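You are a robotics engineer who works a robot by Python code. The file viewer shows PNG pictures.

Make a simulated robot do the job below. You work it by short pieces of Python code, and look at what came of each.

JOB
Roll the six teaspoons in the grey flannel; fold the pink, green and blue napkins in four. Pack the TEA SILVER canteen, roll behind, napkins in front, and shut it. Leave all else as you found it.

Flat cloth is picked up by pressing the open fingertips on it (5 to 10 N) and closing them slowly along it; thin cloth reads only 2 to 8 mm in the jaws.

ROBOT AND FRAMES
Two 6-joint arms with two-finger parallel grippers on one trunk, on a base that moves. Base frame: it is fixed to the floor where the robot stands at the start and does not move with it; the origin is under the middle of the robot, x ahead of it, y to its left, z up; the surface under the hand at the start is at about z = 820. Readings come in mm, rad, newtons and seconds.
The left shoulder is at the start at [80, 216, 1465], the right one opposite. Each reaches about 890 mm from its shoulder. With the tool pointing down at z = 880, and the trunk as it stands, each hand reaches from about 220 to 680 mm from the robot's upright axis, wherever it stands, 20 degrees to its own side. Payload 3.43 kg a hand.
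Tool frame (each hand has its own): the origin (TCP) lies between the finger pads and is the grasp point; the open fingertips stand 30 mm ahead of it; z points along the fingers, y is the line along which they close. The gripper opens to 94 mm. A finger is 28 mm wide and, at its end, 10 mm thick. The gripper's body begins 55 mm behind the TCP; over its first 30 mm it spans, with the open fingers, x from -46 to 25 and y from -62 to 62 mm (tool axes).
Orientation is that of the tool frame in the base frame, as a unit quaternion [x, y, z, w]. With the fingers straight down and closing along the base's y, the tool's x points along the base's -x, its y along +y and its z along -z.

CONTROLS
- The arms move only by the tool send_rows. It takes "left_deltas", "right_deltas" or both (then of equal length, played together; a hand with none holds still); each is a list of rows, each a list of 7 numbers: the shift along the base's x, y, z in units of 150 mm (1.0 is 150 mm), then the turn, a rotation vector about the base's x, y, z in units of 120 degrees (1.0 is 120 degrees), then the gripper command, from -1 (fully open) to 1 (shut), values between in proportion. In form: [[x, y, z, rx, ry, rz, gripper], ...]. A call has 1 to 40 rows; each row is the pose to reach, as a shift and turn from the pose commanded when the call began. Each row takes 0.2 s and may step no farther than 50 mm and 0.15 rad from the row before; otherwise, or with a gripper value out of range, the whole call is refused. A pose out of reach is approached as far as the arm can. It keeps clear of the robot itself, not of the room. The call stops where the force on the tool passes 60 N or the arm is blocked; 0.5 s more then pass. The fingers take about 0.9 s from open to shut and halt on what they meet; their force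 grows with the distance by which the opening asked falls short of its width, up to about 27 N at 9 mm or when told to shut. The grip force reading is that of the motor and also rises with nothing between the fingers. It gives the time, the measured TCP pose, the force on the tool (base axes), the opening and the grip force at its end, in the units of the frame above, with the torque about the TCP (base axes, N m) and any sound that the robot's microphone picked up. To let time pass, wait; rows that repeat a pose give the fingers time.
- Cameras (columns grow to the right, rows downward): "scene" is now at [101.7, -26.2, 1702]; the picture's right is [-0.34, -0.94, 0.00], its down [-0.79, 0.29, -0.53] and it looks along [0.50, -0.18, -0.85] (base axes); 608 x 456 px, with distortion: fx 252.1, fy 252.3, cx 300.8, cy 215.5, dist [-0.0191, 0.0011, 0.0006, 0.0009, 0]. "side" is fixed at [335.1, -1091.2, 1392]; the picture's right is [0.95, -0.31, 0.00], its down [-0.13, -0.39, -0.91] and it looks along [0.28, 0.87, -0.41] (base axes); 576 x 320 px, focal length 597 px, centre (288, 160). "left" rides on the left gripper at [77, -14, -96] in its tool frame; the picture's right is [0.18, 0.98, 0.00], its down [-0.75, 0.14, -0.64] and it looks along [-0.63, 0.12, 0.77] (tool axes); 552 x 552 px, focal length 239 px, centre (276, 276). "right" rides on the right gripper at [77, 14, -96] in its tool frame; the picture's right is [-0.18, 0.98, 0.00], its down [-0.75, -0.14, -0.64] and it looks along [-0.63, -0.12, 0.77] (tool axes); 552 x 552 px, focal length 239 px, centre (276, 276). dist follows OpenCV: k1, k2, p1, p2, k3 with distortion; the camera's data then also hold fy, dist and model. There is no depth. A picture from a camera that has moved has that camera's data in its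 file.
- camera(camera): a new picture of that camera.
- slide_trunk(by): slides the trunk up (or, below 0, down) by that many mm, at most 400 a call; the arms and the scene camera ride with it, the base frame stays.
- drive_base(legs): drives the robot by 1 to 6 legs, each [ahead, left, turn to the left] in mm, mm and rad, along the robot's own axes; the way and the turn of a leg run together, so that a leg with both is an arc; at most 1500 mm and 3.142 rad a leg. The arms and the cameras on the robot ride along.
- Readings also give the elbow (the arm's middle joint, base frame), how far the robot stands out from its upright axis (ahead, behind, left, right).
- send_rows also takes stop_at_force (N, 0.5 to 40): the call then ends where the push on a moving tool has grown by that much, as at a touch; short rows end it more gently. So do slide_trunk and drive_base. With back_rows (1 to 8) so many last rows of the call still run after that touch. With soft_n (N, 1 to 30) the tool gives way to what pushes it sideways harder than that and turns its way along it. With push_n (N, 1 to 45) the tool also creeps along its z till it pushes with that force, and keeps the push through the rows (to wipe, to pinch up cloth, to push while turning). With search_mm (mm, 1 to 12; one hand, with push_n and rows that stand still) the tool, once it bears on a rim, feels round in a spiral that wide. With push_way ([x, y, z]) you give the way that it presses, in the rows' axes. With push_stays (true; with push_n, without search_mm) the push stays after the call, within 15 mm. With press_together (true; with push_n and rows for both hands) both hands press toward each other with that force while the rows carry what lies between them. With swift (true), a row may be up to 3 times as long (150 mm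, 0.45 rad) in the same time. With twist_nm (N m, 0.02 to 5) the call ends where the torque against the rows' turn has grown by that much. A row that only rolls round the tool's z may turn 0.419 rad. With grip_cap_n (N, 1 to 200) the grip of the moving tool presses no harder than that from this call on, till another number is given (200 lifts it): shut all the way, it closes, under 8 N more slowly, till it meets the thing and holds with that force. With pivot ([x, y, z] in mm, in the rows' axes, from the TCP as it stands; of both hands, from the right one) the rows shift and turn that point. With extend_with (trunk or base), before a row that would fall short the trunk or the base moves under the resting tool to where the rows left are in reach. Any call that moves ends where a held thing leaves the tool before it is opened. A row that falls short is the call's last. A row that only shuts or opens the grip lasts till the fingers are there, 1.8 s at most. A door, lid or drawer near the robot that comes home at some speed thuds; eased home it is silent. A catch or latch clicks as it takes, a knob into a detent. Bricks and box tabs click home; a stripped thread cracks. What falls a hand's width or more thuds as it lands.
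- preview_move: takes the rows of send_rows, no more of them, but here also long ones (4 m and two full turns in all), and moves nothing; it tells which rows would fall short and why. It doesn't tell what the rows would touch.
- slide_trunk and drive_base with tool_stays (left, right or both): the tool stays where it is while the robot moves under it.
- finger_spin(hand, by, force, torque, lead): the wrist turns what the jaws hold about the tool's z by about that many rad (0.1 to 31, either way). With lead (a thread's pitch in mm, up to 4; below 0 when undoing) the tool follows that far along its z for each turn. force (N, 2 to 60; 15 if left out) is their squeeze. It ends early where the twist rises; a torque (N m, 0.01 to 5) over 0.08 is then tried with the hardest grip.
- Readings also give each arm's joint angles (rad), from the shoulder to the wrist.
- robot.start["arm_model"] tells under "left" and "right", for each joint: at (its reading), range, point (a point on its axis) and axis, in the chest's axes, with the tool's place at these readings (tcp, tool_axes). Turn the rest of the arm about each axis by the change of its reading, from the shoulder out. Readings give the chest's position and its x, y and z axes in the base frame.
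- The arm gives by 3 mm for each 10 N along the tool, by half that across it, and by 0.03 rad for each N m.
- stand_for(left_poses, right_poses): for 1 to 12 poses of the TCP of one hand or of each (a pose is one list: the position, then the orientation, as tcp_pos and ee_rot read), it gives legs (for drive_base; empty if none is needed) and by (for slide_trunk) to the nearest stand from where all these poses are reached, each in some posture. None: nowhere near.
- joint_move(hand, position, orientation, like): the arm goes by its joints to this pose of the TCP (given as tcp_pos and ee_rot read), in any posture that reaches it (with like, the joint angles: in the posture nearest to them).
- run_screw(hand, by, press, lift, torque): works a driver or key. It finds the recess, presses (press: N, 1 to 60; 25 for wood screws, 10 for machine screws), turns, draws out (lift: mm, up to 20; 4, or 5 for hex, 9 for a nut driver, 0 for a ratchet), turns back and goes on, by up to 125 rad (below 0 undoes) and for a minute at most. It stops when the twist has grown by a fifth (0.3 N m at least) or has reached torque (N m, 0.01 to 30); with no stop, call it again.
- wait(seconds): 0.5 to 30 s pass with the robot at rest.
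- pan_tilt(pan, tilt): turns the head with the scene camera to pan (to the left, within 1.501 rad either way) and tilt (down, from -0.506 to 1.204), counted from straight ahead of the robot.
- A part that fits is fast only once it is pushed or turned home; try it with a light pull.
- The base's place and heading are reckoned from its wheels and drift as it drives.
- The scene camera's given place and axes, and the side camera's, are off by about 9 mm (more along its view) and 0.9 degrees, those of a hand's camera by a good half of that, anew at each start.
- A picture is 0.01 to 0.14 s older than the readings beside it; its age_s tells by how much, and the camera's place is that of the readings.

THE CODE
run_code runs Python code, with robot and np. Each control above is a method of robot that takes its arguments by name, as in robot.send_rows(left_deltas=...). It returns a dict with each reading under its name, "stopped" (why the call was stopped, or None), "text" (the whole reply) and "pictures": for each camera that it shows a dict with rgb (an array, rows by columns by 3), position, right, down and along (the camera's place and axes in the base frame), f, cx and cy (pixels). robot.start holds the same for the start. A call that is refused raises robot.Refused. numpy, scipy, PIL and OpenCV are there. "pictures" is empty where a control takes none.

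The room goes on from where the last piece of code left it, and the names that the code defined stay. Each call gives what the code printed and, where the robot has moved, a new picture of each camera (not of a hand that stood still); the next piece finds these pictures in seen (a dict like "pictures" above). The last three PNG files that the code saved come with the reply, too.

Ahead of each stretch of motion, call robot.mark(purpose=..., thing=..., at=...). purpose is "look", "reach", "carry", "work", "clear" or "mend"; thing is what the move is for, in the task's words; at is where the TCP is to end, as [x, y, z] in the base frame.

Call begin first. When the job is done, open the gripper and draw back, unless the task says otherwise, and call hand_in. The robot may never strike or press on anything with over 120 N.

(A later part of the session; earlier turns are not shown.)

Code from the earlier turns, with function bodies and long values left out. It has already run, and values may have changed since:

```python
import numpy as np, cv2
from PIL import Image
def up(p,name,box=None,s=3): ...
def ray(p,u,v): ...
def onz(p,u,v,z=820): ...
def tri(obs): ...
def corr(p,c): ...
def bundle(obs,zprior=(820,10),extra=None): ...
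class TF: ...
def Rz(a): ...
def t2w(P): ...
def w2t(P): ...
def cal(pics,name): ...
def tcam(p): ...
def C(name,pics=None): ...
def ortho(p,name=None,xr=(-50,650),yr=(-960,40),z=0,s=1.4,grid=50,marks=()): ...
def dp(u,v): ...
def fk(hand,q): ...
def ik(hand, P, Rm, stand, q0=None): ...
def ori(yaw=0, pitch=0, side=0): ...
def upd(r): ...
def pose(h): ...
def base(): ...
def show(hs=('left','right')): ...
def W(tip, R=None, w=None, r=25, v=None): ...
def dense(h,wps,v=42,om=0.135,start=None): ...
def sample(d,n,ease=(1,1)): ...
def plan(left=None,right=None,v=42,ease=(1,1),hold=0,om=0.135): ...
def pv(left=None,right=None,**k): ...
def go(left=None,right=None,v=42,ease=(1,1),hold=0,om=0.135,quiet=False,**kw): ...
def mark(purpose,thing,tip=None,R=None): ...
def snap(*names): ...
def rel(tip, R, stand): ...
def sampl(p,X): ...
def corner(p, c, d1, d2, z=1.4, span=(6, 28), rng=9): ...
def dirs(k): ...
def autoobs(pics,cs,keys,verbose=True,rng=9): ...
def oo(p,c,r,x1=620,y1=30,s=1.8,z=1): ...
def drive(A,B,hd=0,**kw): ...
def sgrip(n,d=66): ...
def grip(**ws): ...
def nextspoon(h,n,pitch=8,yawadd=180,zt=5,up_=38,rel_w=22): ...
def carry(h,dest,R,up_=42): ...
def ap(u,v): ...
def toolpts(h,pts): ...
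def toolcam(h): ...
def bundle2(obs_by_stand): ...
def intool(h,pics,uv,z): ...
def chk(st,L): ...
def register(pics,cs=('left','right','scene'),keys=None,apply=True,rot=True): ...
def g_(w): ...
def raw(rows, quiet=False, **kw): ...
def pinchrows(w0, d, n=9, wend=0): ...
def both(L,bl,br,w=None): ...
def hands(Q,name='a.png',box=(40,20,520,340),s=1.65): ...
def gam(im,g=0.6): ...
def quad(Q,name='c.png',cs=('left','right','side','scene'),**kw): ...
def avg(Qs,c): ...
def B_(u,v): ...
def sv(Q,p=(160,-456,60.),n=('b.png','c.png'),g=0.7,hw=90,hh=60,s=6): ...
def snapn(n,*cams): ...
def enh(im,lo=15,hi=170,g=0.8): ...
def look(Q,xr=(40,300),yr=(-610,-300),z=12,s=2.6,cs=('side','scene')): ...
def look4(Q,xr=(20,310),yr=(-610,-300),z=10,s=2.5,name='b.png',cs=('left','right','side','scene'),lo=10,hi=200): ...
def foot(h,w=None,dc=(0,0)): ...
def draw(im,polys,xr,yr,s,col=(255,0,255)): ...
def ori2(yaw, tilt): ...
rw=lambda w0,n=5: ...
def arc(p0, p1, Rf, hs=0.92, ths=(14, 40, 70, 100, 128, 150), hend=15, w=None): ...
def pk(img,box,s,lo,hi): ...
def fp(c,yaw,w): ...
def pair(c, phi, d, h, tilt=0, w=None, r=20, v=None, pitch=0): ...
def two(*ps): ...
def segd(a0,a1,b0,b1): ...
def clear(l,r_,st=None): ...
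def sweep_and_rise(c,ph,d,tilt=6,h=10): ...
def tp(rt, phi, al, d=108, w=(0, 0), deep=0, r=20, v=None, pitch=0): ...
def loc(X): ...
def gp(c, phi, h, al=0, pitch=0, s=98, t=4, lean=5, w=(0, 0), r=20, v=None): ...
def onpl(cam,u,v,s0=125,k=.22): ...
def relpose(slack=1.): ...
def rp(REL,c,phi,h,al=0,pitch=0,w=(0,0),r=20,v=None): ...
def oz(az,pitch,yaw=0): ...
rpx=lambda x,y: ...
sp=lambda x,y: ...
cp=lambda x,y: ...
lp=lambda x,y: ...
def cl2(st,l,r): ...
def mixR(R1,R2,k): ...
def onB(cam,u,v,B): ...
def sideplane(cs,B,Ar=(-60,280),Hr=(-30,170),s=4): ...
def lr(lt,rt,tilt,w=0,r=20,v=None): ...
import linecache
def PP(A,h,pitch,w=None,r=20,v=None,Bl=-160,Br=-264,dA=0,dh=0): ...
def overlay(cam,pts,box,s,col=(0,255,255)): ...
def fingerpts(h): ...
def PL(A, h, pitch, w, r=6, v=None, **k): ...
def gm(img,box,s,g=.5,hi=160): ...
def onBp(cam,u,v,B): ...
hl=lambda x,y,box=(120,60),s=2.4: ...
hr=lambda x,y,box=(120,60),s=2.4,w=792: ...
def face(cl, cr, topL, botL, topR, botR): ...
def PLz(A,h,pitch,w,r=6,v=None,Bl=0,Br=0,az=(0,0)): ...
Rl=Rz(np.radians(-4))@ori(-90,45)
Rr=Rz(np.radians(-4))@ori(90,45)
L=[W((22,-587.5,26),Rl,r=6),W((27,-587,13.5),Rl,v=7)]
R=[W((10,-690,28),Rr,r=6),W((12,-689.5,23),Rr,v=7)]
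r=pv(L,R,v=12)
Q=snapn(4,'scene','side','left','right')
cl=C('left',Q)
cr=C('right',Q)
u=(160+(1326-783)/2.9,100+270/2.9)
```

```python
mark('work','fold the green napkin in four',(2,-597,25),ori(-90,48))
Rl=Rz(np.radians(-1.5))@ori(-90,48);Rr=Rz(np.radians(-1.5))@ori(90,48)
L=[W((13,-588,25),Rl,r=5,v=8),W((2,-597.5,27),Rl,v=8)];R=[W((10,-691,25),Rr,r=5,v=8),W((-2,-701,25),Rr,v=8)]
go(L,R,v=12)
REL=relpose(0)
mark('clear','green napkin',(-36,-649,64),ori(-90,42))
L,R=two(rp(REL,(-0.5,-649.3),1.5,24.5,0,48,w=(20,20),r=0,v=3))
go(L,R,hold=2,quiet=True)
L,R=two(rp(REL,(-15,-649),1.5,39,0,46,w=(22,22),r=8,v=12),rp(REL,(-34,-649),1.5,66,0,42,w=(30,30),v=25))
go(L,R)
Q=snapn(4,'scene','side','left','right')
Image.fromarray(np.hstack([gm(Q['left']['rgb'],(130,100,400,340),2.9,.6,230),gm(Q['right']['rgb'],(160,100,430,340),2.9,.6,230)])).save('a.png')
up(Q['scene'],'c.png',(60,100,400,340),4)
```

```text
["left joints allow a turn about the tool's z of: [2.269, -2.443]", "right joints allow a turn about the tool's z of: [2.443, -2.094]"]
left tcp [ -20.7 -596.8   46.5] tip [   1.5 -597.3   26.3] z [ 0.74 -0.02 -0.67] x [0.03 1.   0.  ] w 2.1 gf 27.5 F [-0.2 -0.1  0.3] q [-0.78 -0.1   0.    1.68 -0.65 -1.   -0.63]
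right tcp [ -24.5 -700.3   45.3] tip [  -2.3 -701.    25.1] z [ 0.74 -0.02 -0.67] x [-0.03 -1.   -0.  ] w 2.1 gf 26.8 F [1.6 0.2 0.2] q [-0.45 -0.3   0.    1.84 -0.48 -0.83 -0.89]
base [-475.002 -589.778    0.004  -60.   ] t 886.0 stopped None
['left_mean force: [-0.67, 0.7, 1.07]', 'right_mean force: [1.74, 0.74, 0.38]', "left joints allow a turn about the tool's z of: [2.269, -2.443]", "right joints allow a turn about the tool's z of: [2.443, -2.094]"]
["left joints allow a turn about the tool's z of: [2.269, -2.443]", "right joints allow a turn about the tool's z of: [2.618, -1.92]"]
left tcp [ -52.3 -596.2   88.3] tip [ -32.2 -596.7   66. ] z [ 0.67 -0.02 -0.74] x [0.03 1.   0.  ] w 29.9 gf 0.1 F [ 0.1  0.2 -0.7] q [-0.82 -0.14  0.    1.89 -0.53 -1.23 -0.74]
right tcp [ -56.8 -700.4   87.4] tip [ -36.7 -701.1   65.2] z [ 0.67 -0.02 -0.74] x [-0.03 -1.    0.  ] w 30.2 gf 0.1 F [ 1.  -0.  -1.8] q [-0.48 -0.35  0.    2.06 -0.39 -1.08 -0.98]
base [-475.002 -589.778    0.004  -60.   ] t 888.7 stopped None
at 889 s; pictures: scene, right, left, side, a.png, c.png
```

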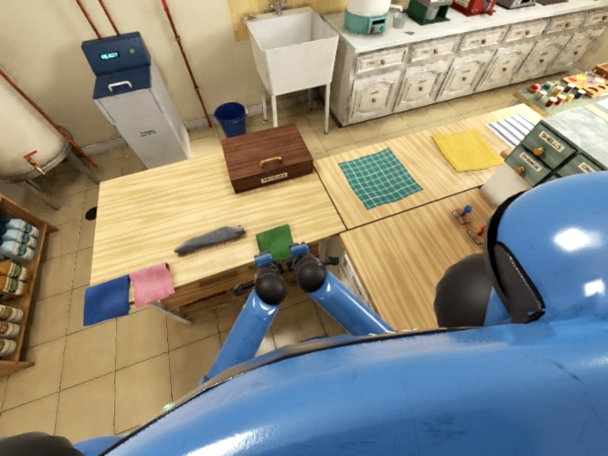

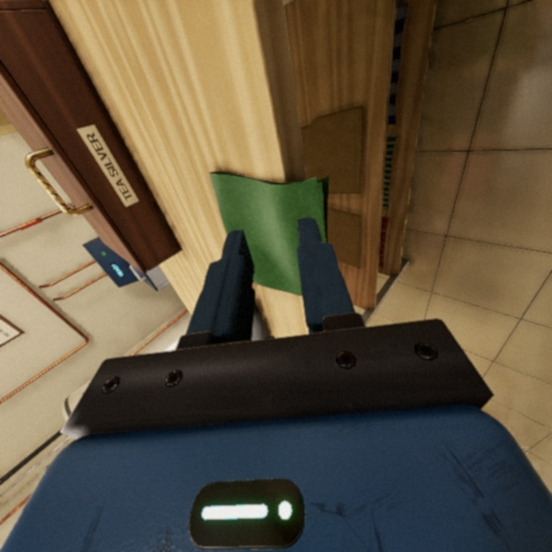

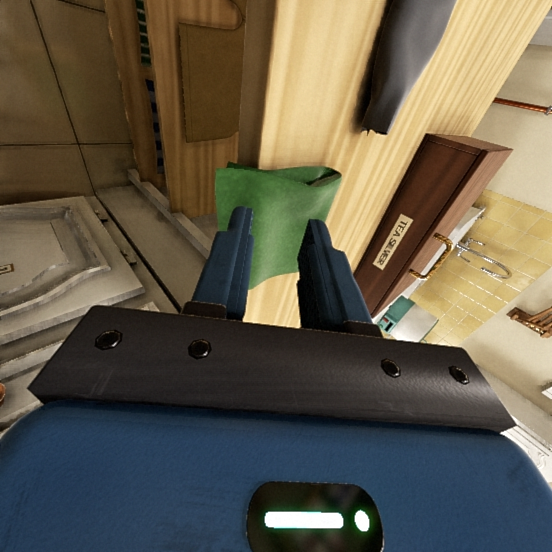

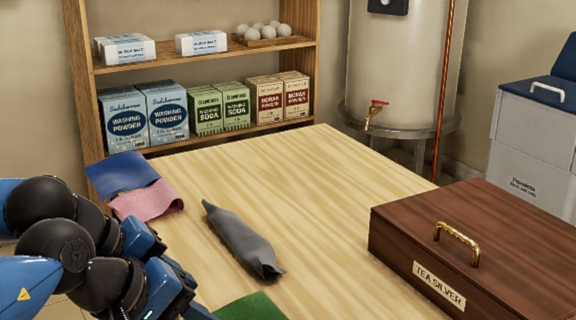

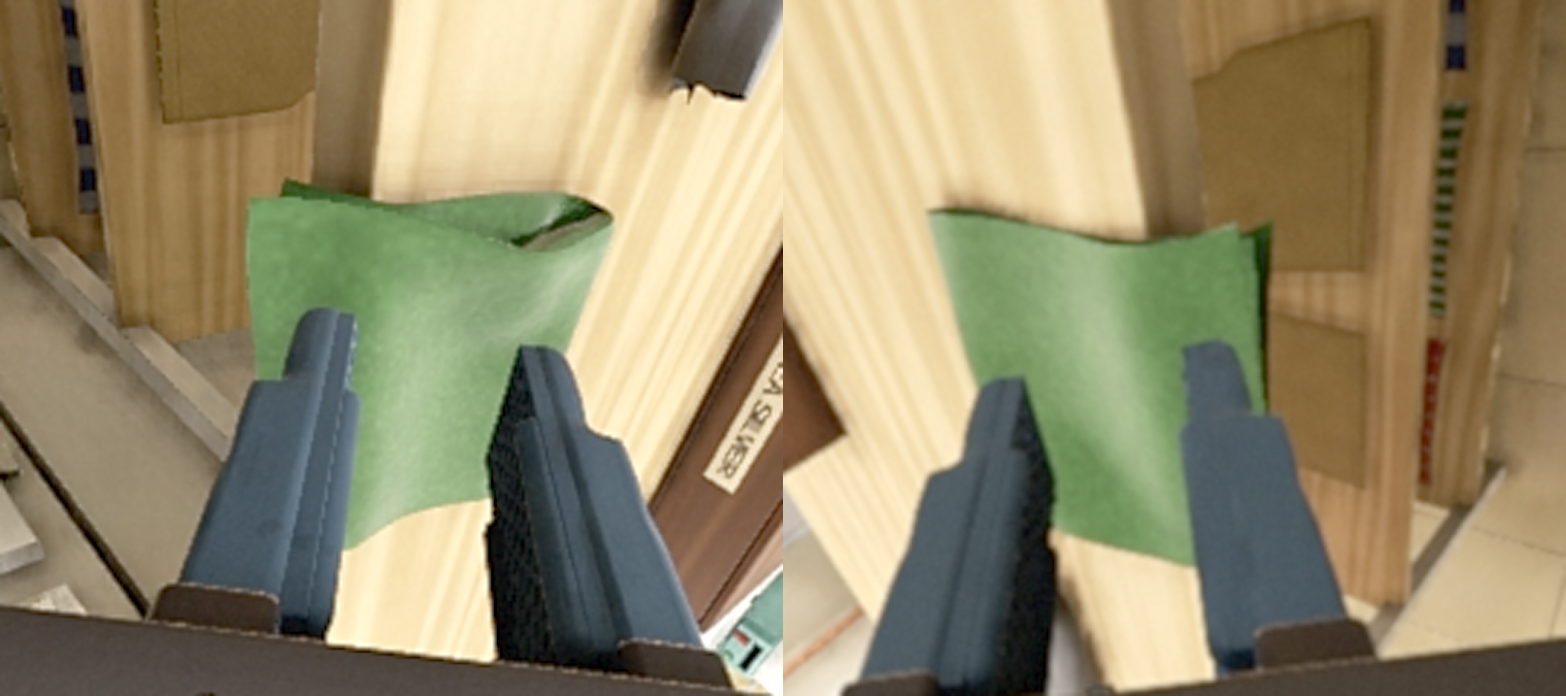

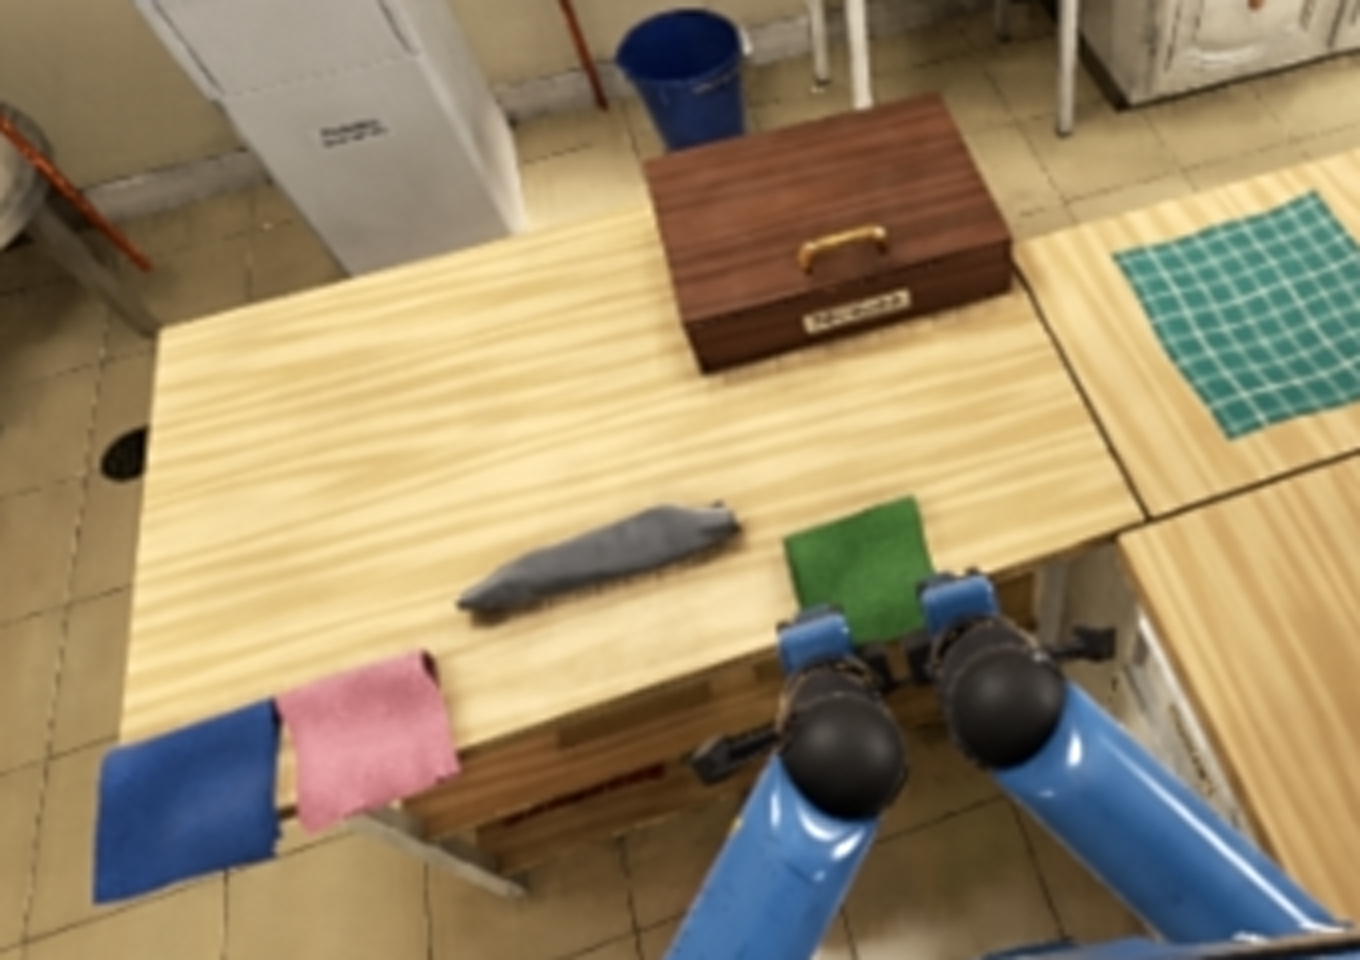

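```python
Q=snapn(8,'scene','side','left','right')
Image.fromarray(gm(Q['side']['rgb'],(355,165,576,320),6,.7,200)).save('a.png')
Image.fromarray(np.hstack([gm(Q['left']['rgb'],(350,120,530,330),4.3,.7,230),gm(Q['right']['rgb'],(0,90,190,300),4.3,.7,230)])).save('b.png')
Image.fromarray(gm(Q['scene']['rgb'],(210,115,325,200),10,.8,255)).save('c.png')
```

```text
at 889 s; pictures: a.png, b.png, c.png
```

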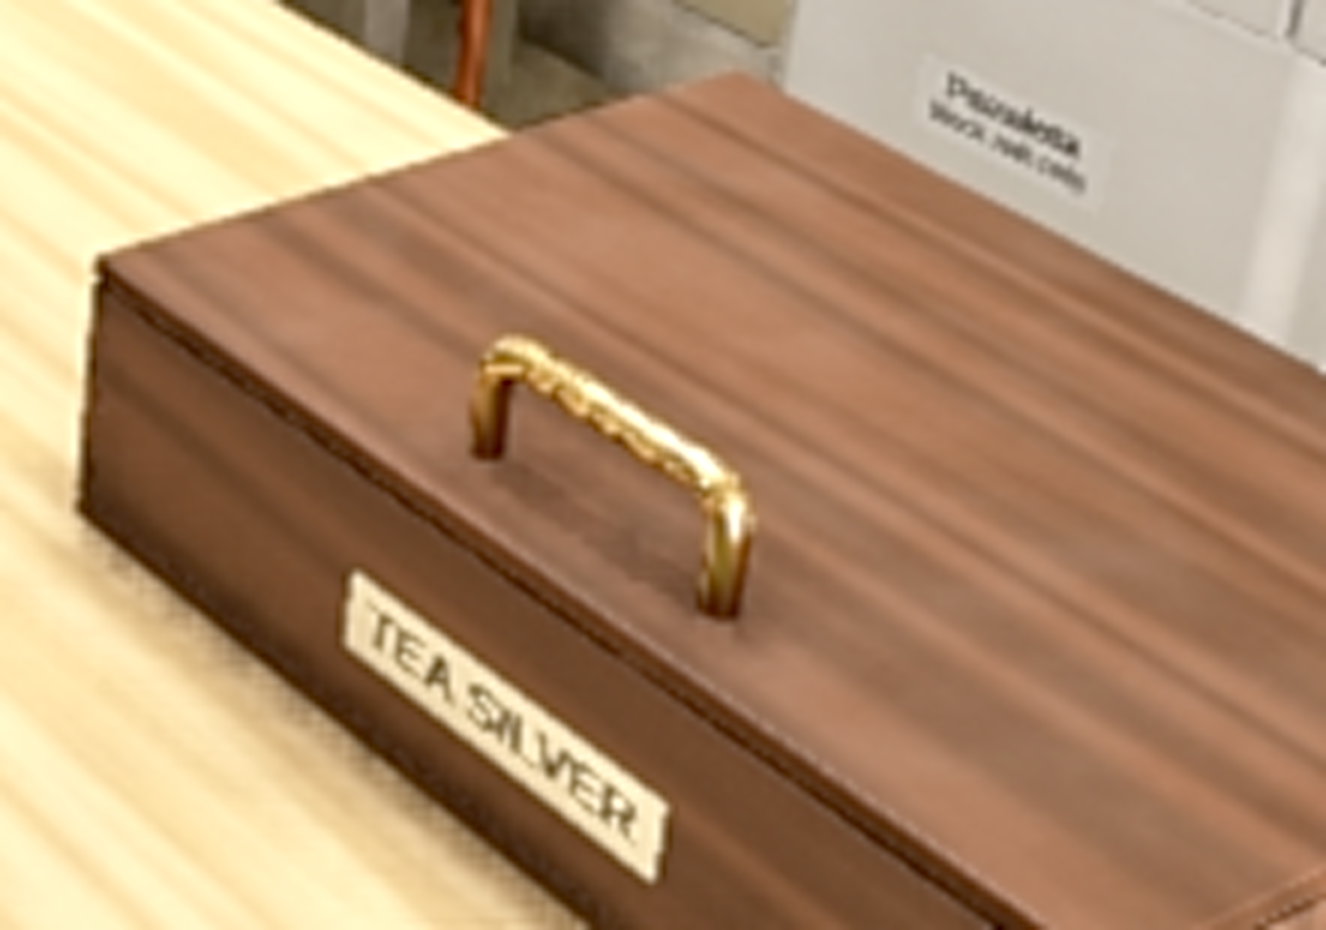

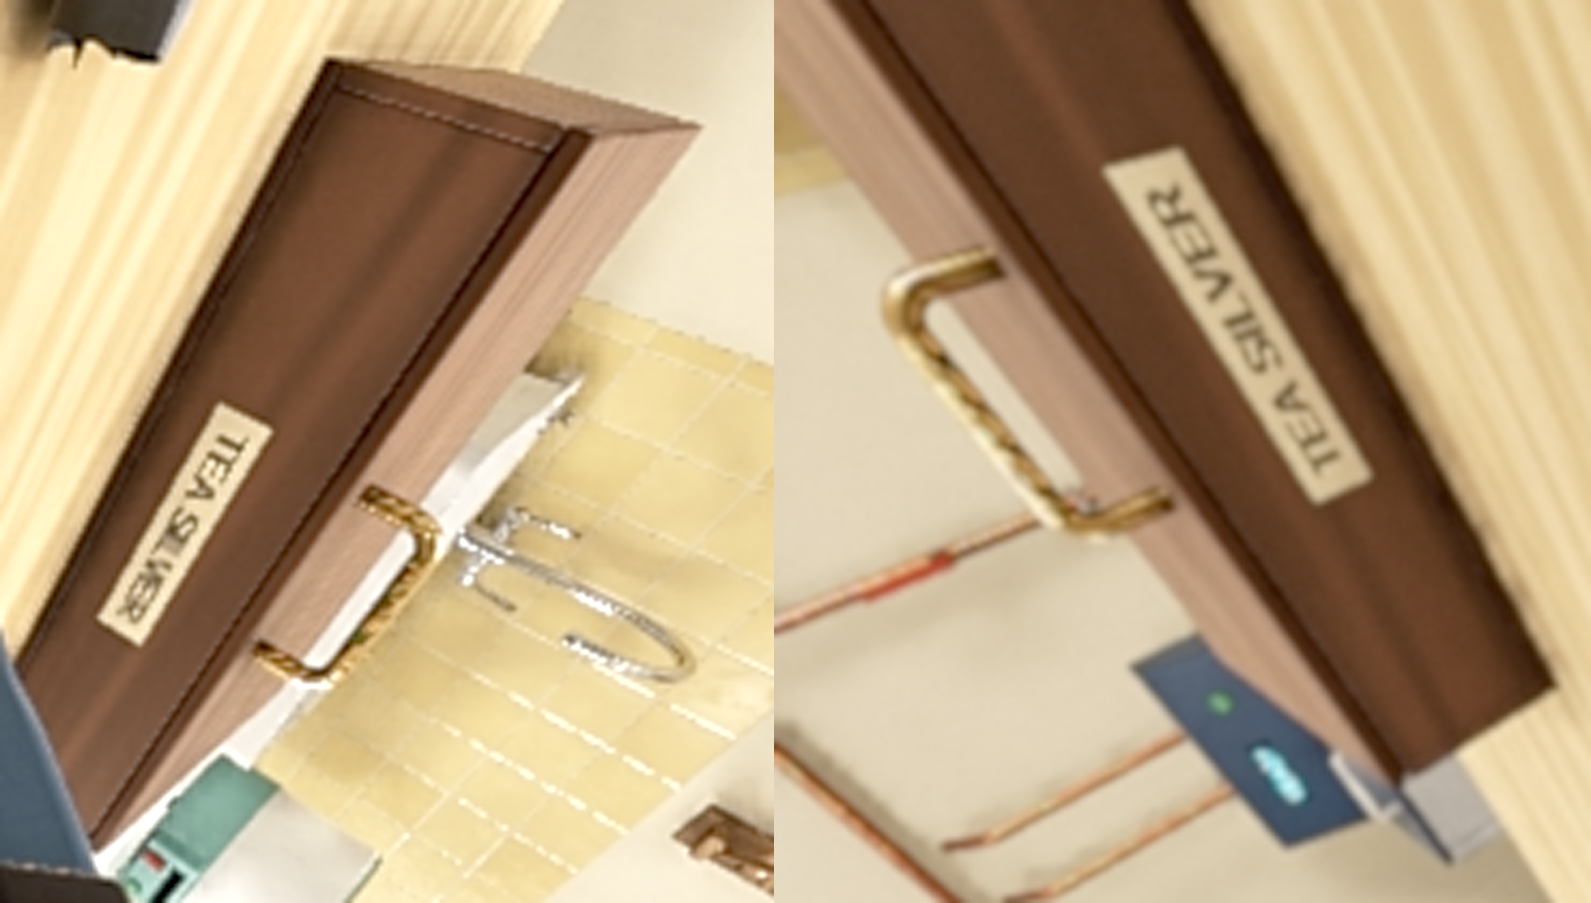

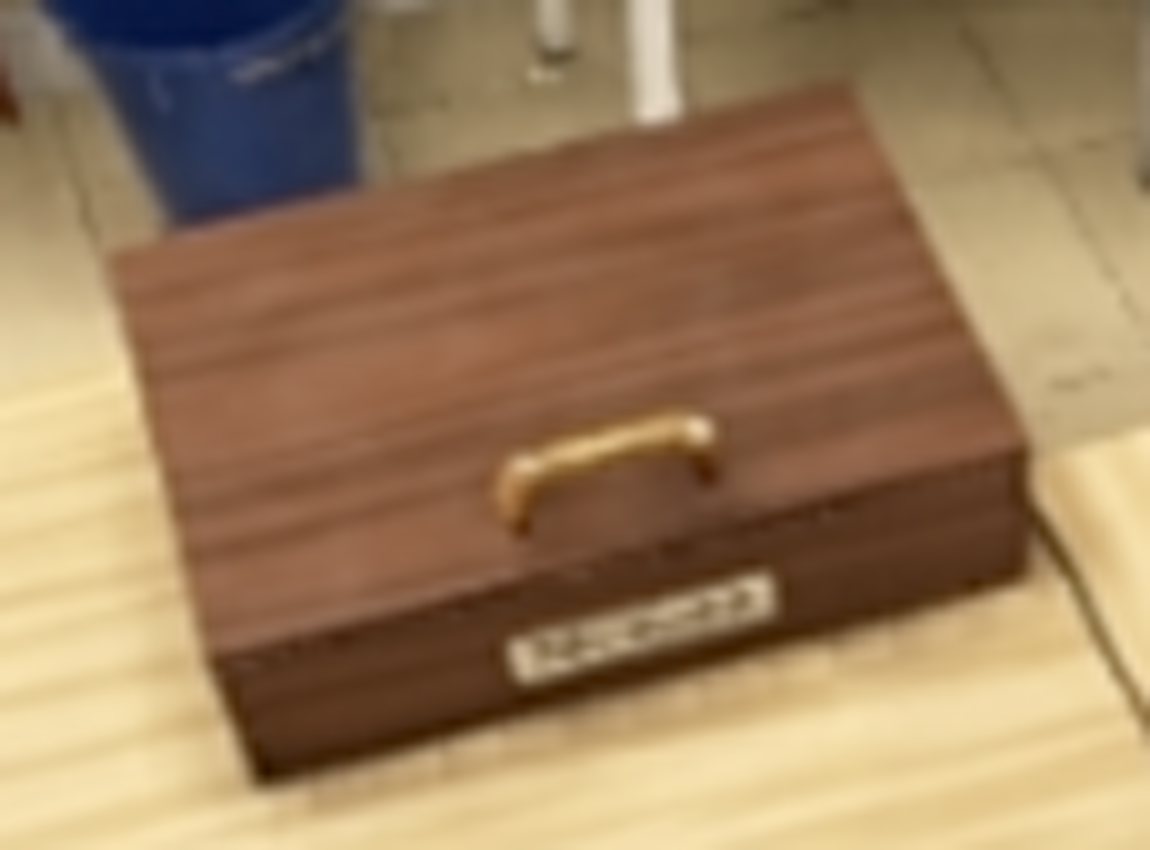

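```python
cl=C('left',Q);cr=C('right',Q);cs=C('side',Q);sc=C('scene',Q)
S_=lambda x,y:(cs,355+x/6,165+y/6);L_=lambda x,y:(cl,350+x/4.3,120+y/4.3);R_=lambda x,y:(cr,(x-774)/4.3,90+y/4.3);N_=lambda x,y:(sc,210+x/10,115+y/10)
F={'top FL':[S_(97,260),L_(593,133),R_(1397,790),N_(210,655)],'top BL':[S_(738,70),L_(703,125),N_(108,255)],'bot FL':[S_(80,513),L_(327,58),R_(1558,686),N_(256,788)],
'post L foot':[S_(487,452),L_(366,494),R_(1170,498)],'post R foot':[S_(718,607),L_(258,652),R_(1000,268)],'bar mid':[S_(612,415),L_(383,610),R_(987,427),N_(610,443)]}
for k,v in F.items():
    X,e=tri(v);print(k,X.round(1),[tuple(x) for x in e])
for k,p in[('top BR',N_(850,78)),('top FR',N_(1030,440))]:print(k,onz(*p,86).round(1))
print('bot FR',onz(*N_(1030,577),0).round(1),'bot BL',onz(*L_(520,75),0).round(1))
print('seam FL',tri([S_(100,280),L_(565,127)]))
```

```text
top FL [ 321.4 -557.3   86.6] [(np.float64(0.4), np.float64(-0.5)), (np.float64(1.1), np.float64(0.8)), (np.float64(-0.3), np.float64(-1.2)), (np.float64(-0.4), np.float64(0.7))]
top BL [ 571.  -561.6   86. ] [(np.float64(0.4), np.float64(0.5)), (np.float64(0.9), np.float64(0.0)), (np.float64(-0.1), np.float64(0.2))]
bot FL [ 322.1 -557.4    2.3] [(np.float64(0.3), np.float64(-0.4)), (np.float64(1.0), np.float64(0.1)), (np.float64(0.2), np.float64(-0.6)), (np.float64(-0.0), np.float64(0.4))]
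post L foot [ 342.2 -689.6   88.7] [(np.float64(-0.3), np.float64(-0.5)), (np.float64(0.3), np.float64(0.0)), (np.float64(0.3), np.float64(-0.8))]
post R foot [ 339.1 -769.5   90.1] [(np.float64(-0.9), np.float64(-0.5)), (np.float64(0.6), np.float64(-0.4)), (np.float64(-0.6), np.float64(-2.0))]
bar mid [ 342.9 -729.7  120.6] [(np.float64(1.0), np.float64(-0.3)), (np.float64(0.6), np.float64(1.3)), (np.float64(0.1), np.float64(-1.4)), (np.float64(-0.8), np.float64(0.6))]
top BR [ 567.9 -910.4   86. ]
top FR [ 319.4 -903.5   86. ]
bot FR [ 320.8 -906.3    0. ] bot BL [ 602.5 -563.8    0. ]
seam FL (array([ 322.67 , -557.008,   77.859]), [array([0. , 0.5]), array([ 0.8, -0.1])])
at 889 s; pictures: none, as the robot has not moved
```

```python
HG=np.array([569.,80.]);RB=231.5;TH0=9.95;AZ=-0.9
def lidpose(th,w=12,depth=16,r=0,v=None,pitch=None,dr=0):
    p=np.interp(th,[0,45,90,110],[66,42,13,-4]) if pitch is None else pitch
    a=np.radians(th+TH0);A=HG[0]-(RB+dr)*np.cos(a);h=HG[1]+(RB+dr)*np.sin(a)
    B=-729.7+np.tan(np.radians(AZ))*(A-341)
    R=Rz(np.radians(AZ))@ori(90,p)
    return W(np.array([A,B,h])+depth*R[:,2],R,w,r=r,v=v)
for st in[(-200,-567,25,-110),(-200,-567,25,-60),(-195,-560,32,-60),(-195,-555,40,-60),(-200,-560,35,-90),(-180,-520,0,-130)]:
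    s=np.array([st[0],st[1],np.radians(st[2]),st[3]],float);out=[]
    for th in(0,20,45,70,90,100,110):
        w=lidpose(th);e,q,el=ik('right',w['tip']-30*w['R'][:,2],w['R'],s);out.append(f'{th}:{e:.0f}({q[3]:.2f},{q[5]:.2f},{q[6]:.1f})')
    print(st,' '.join(out))
print(robot.start['text'][:1500])
```

```text
(-200, -567, 25, -110) 0:0(2.22,-0.57,-1.5) 20:0(2.43,-1.20,-1.6) 45:0(2.32,-1.82,-1.6) 70:10(1.86,-2.01,-1.6) 90:0(1.24,-1.99,-1.6) 100:0(0.66,-1.81,-1.6) 110:37(0.22,-1.57,-1.6)
(-200, -567, 25, -60) 0:0(2.06,-0.42,-1.5) 20:0(2.30,-1.01,-1.5) 45:0(2.26,-1.65,-1.6) 70:0(1.82,-1.94,-1.6) 90:0(1.22,-1.89,-1.6) 100:0(0.61,-1.72,-1.6) 110:40(0.22,-1.49,-1.6)
(-195, -560, 32, -60) 0:0(2.09,-0.41,-2.0) 20:0(2.35,-1.00,-1.7) 45:0(2.33,-1.66,-1.6) 70:0(1.91,-1.98,-1.6) 90:0(1.35,-1.96,-1.6) 100:0(0.87,-1.85,-1.6) 110:24(0.22,-1.55,-1.6)
(-195, -555, 40, -60) 0:0(2.11,-0.53,-2.4) 20:0(2.37,-1.02,-1.9) 45:0(2.37,-1.68,-1.7) 70:1(1.97,-2.01,-1.7) 90:0(1.43,-2.00,-1.7) 100:0(0.99,-1.92,-1.7) 110:14(0.22,-1.59,-1.7)
(-200, -560, 35, -90) 0:0(2.19,-0.52,-2.0) 20:0(2.43,-1.11,-1.7) 45:0(2.37,-1.77,-1.6) 70:10(1.94,-2.01,-1.6) 90:4(1.37,-2.01,-1.6) 100:0(0.90,-1.92,-1.6) 110:21(0.22,-1.60,-1.6)
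(-180, -520, 0, -130) 0:0(2.16,-0.70,-1.5) 20:0(2.30,-1.28,-1.5) 45:0(2.12,-1.79,-1.6) 70:0(1.57,-1.95,-1.6) 90:0(0.75,-1.75,-1.6) 100:33(0.22,-1.49,-1.6) 110:82(0.22,-1.44,-1.6)
t: 0.0
left_tcp_pos: [629.2, 160.5, 1049.9]
left_ee_rot: [0.001, 1.0, 0.0, 0.0]
left_wrist_force: [0.0, 0.0, 0.0]
left_wrist_torque: [0.0, 0.0, 0.0]
left_width: 94.1
left_finger_force: 0.0
left_joint angles: [-0.101, 0.613, 0.0, 1.281, 0.0, -1.894, 0.099]
left_elbow: [318.0, 192.0, 1190.0]
right_tcp_pos: [411.2, -277.9, 997.1]
right_ee_rot: [0.002, 1.0, -0.003, -0.001]
right_wrist_force: [0.0, 0.0, 0.0]
right_wrist_torque: [0.0, 0.0, 0.0]
right_width: 94.1
right_finger_force: 0.1
right_joint angles: [0.182, -0.01, 0.0, 2.018, -0.009, -2.007, -0.182]
right_elbow: [113.0, -222.0, 1102.0]
trunk travel left (down, up): [-796.0, 44.0]
robot x, y, heading: [1.9, 1.5, 0.007]
stands out: [680.0, 330.0, 300.0, 340.0]
chest position: [0.3, -0.0, 1464.5]
chest axes: [[1.0, 0.0, -0.0002], [0.0, 1.0, 0.0], [0.0002, 0.0, 1.0]]
head pan, tilt: [-0.351, 1.009]
at 889 s; pictures: none, as the robot has not moved
```

```python
Image.fromarray(np.hstack([gm(Q['left']['rgb'],(0,0,280,330),2.8,.6,200),gm(Q['right']['rgb'],(272,0,552,330),2.8,.6,200)])).save('a.png')
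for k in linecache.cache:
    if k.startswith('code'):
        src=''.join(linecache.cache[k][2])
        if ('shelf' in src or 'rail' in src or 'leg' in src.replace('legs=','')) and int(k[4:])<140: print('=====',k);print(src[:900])
```

```text
at 889 s; pictures: a.png
```

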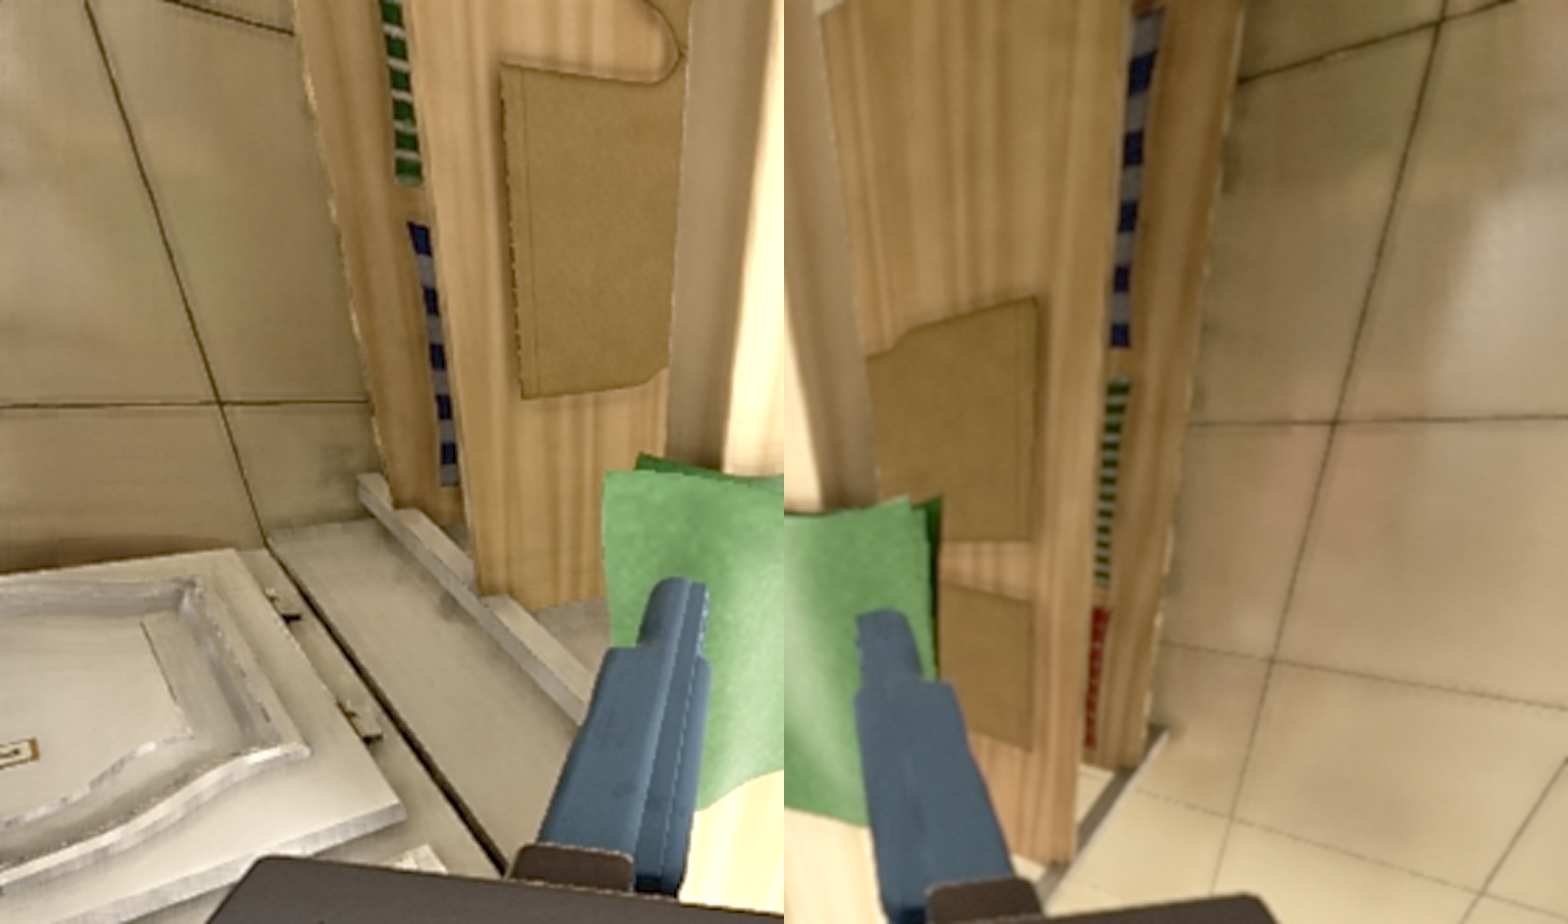

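```python
L_=lambda x,y:(cl,x/2.8,y/2.8);R_=lambda x,y:(cr,272+(x-784)/2.8,y/2.8)
print('upper shelf cloth',tri([L_(522,398),R_(1036,296)]),tri([L_(501,65),R_(1031,542)]))
print('lower shelf cloth',tri([L_(408,224),R_(1122,348)]))
for nm,p,z in[('upper edge',L_(440,280),-455),('upper edge',R_(1108,350),-455),('lower edge',L_(345,280),-690),('lower edge',R_(1205,330),-690),('leg foot',L_(357,478),-819.5),('cab foot',L_(268,535),-819.5),('leg L',R_(1168,730),-819.5)]:
    print(nm,onz(*p,z).round(0))
# base outline from the right camera at t=856 (pose known), base at (-306.7,-586.9)
Rr_=pair((0,0),90,200,0,tilt=9)[1]['R'];tcp=np.array([-13.3,-616.1,40.3])
p_,R_now=pose('right');cam=dict(cr)
M=Rr_@R_now.T
cam['position']=tcp+M@(cr['position']-p_)
for k in('right','down','along'):cam[k]=M@cr[k]
for z in(-560,-620,-680):
    print(z,[tuple((onz(cam,u,v,z)[:2]-[-306.7,-586.9]).round(0)) for u,v in[(177,5),(190,45),(215,78),(260,91),(330,82),(385,62),(430,33),(455,5)]],'rods',[tuple((onz(cam,u,v,z)[:2]-[-306.7,-586.9]).round(0)) for u,v in[(241,45),(378,55)]])
```

```text
upper shelf cloth (array([ 173.342, -695.599, -470.822]), [array([0.7, 0.1]), array([ 0.8, -0.1])]) (array([ 173.473, -490.625, -468.326]), [array([1.2, 0.4]), array([ 0.8, -0. ])])
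lower shelf cloth (array([ 184.312, -606.927, -701.13 ]), [array([2.7, 0.7]), array([ 2.4, -0.1])])
upper edge [ 107. -612. -455.]
upper edge [ 108. -656. -455.]
lower edge [ 109. -653. -690.]
lower edge [ 108. -619. -690.]
leg foot [ 112. -880. -820.]
cab foot [   1. -939. -820.]
leg L [ 113.  -35. -820.]
-560 [(np.float64(75.0), np.float64(-282.0)), (np.float64(135.0), np.float64(-281.0)), (np.float64(198.0), np.float64(-245.0)), (np.float64(240.0), np.float64(-145.0)), (np.float64(252.0), np.float64(14.0)), (np.float64(240.0), np.float64(126.0)), (np.float64(212.0), np.float64(204.0)), (np.float64(183.0), np.float64(239.0))] rods [(np.float64(157.0), np.float64(-168.0)), (np.float64(226.0), np.float64(112.0))]
-620 [(np.float64(63.0), np.float64(-307.0)), (np.float64(128.0), np.float64(-305.0)), (np.float64(197.0), np.float64(-266.0)), (np.float64(242.0), np.float64(-158.0)), (np.float64(256.0), np.float64(15.0)), (np.float64(242.0), np.float64(137.0)), (np.float64(212.0), np.float64(222.0)), (np.float64(180.0), np.float64(260.0))] rods [(np.float64(152.0), np.float64(-183.0)), (np.float64(227.0), np.float64(121.0))]
-680 [(np.float64(51.0), np.float64(-331.0)), (np.float64(121.0), np.float64(-329.0)), (np.float64(195.0), np.float64(-287.0)), (np.float64(245.0), np.float64(-171.0)), (np.float64(259.0), np.float64(17.0)), (np.float64(245.0), np.float64(148.0)), (np.float64(212.0), np.float64(240.0)), (np.float64(177.0), np.float64(280.0))] rods [(np.float64(147.0), np.float64(-197.0)), (np.float64(229.0), np.float64(131.0))]
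at 889 s; pictures: none, as the robot has not moved
```

```python
def lidpose(th,w=12,depth=16,r=0,v=None,pitch=None,dr=0):
    p=np.interp(th,[0,45,70,90,105],[64,50,34,19,7]) if pitch is None else pitch
    a=np.radians(th+TH0);A=HG[0]-(RB+dr)*np.cos(a);h=HG[1]+(RB+dr)*np.sin(a)
    B=BH+np.tan(np.radians(AZ))*(A-341)
    R=Rz(np.radians(AZ))@ori(90,p)
    return W(np.array([A,B,h])+depth*R[:,2],R,w,r=r,v=v)
BH=-729.7
def before(w,st,dtr=0):
    # pose to take now so that it becomes w after driving to st=(A,B,hd) and sliding the trunk by dtr
    b=base();M=Rz(b[2]-st[2]);q=dict(w)
    q['tip']=M@(w['tip']-[st[0],st[1],0])+[b[0],b[1],-dtr];q['R']=M@w['R'];return q
st=np.array([-195,-553,np.radians(20),-60.]);out=[]
for th in(0,20,45,70,90,100,105):
    w=lidpose(th);e,q,el=ik('right',w['tip']-30*w['R'][:,2],w['R'],st);out.append(f'{th}:{e:.0f}({q[3]:.2f},{q[5]:.2f},{q[6]:.1f})')
print(' '.join(out))
print(cl2(st,W((137,-311,120),ori(-90,5)),W((137,-537,120),ori(90,5))),cl2(st,W((137,-311,3),ori(-90)),W((137,-537,3),ori(90))))
pre=lidpose(0,w=26,depth=-55);hov=W((137,-311,115),ori(-90,4),70)
l,r_=before(hov,st),before(pre,st);print(l['tip'].round(),r_['tip'].round())
L=[W((-45,-570,110),ori(-90,32),45,r=30),l];R=[W((-25,-720,105),ori(90,48),28,r=30),r_]
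r=pv(L,R)
```

```text
0:0(2.06,-0.49,-1.5) 20:0(2.27,-0.95,-1.5) 45:0(2.26,-1.44,-1.6) 70:0(1.88,-1.79,-1.6) 90:0(1.29,-1.81,-1.6) 100:0(0.79,-1.69,-1.6) 105:5(0.22,-1.44,-1.6)
226 L4[ 2.17 -2.01 -1.61] R7[ 2.33 -2.01 -0.74] 226 L0[ 1.81 -1.74 -1.61] R0[ 1.98 -1.73 -0.76]
[ -81. -474.  115.] [ -77. -920.  144.]
8 rows: left hand would fall short: row 8 (row 8: joint 5 at its end (1 is at the shoulder); short by 4.0 mm and 0.017 rad; the last pose is in reach with the trunk moved by 50.0 mm; with extend_with the robot looks for a place from which the rows are in reach)
right hand would fall short: row 7, 8 (row 7: the arm would meet the robot's body; short by 4.0 mm and 0.017 rad; no clear posture reaches the last pose from here; it does with the base -100.0 mm ahead and 0.0 to the left; it does with the tool turned by [-0.105, -0.175, -0.157] rad about the base axes; with extend_with the robot looks for a place from which the rows are in reach)
at 889 s; pictures: scene, side
```

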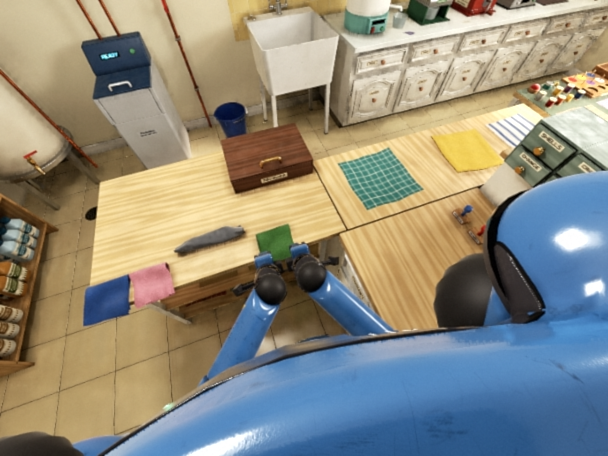

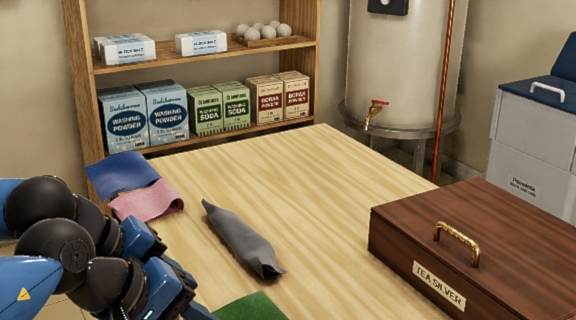

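```python
def lidpose(th,w=12,depth=16,r=0,v=None,pitch=None,dr=0):
    p=np.interp(th,[0,45,70,90,105],[44,42,33,19,7]) if pitch is None else pitch
    a=np.radians(th+TH0);A=HG[0]-(RB+dr)*np.cos(a);h=HG[1]+(RB+dr)*np.sin(a)
    B=BH+np.tan(np.radians(AZ))*(A-341)
    R=Rz(np.radians(AZ))@ori(90,p)
    return W(np.array([A,B,h])+depth*R[:,2],R,w,r=r,v=v)
pre=lidpose(0,w=26,depth=-45);hov=W((137,-311,105),ori(-90,10),70)
l,r_=before(hov,st),before(pre,st);print(l['tip'].round(),r_['tip'].round())
L=[W((-45,-570,105),ori(-90,32),45,r=30),l];R=[W((-30,-730,110),ori(90,42),28,r=30),r_]
r=pv(L,R)
r2=pv(None,R+[before(lidpose(t),st) for t in(0,10,20,30,45,60,70,80,90,100)],v=48)
```

```text
[ -81. -474.  105.] [ -60. -926.  152.]
8 rows: every row is in reach
17 rows: every row is in reach
at 889 s; pictures: scene, side
```

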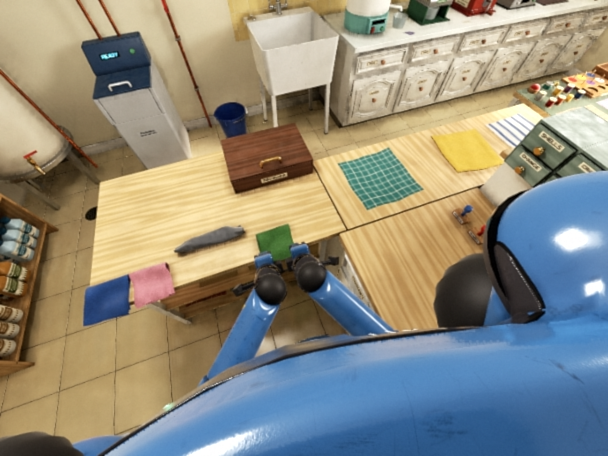

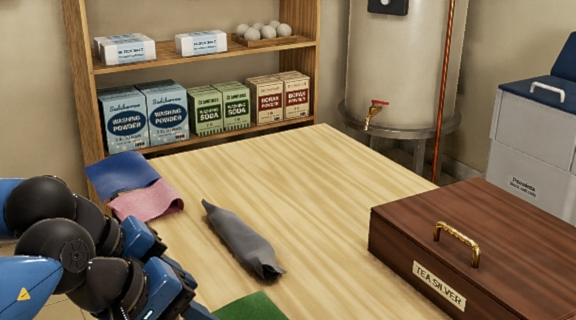

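```python
w0=lidpose(0)
mark('reach','handle of the TEA SILVER canteen',w0['tip'],w0['R'])
go(L,R,quiet=True)
drive(st[0],st[1],st[2])
Q=snapn(5,'scene','side','left','right')
Image.fromarray(gm(Q['right']['rgb'],(120,100,440,360),4,.7,240)).save('a.png')
up(Q['side'],'b.png',(250,60,576,320),4)
```

```text
["left joints allow a turn about the tool's z of: [1.396, -4.538]", "right joints allow a turn about the tool's z of: [4.538, -1.396]"]
[]
left tcp [ 129.7 -306.2  135.8] tip [ 135.  -306.2  106.3] z [ 0.17 -0.   -0.98] x [-0.02  1.   -0.  ] w 68.4 gf 0.1 F [ 0.  -1.2 -0.4] q [-0.31 -0.11  0.    2.17  0.01 -1.89 -1.6 ]
right tcp [ 291.7 -722.2  174.6] tip [ 312.6 -722.2  153.1] z [ 0.7  -0.   -0.72] x [-0. -1. -0.] w 27.3 gf 0.2 F [0.4 0.8 0. ] q [ 0.35 -0.42  0.    2.37 -0.01 -1.18 -1.56]
base [-197.954 -551.665    0.359  -60.   ] t 893.7 stopped None
at 894 s; pictures: scene, right, left, side, a.png, b.png
```

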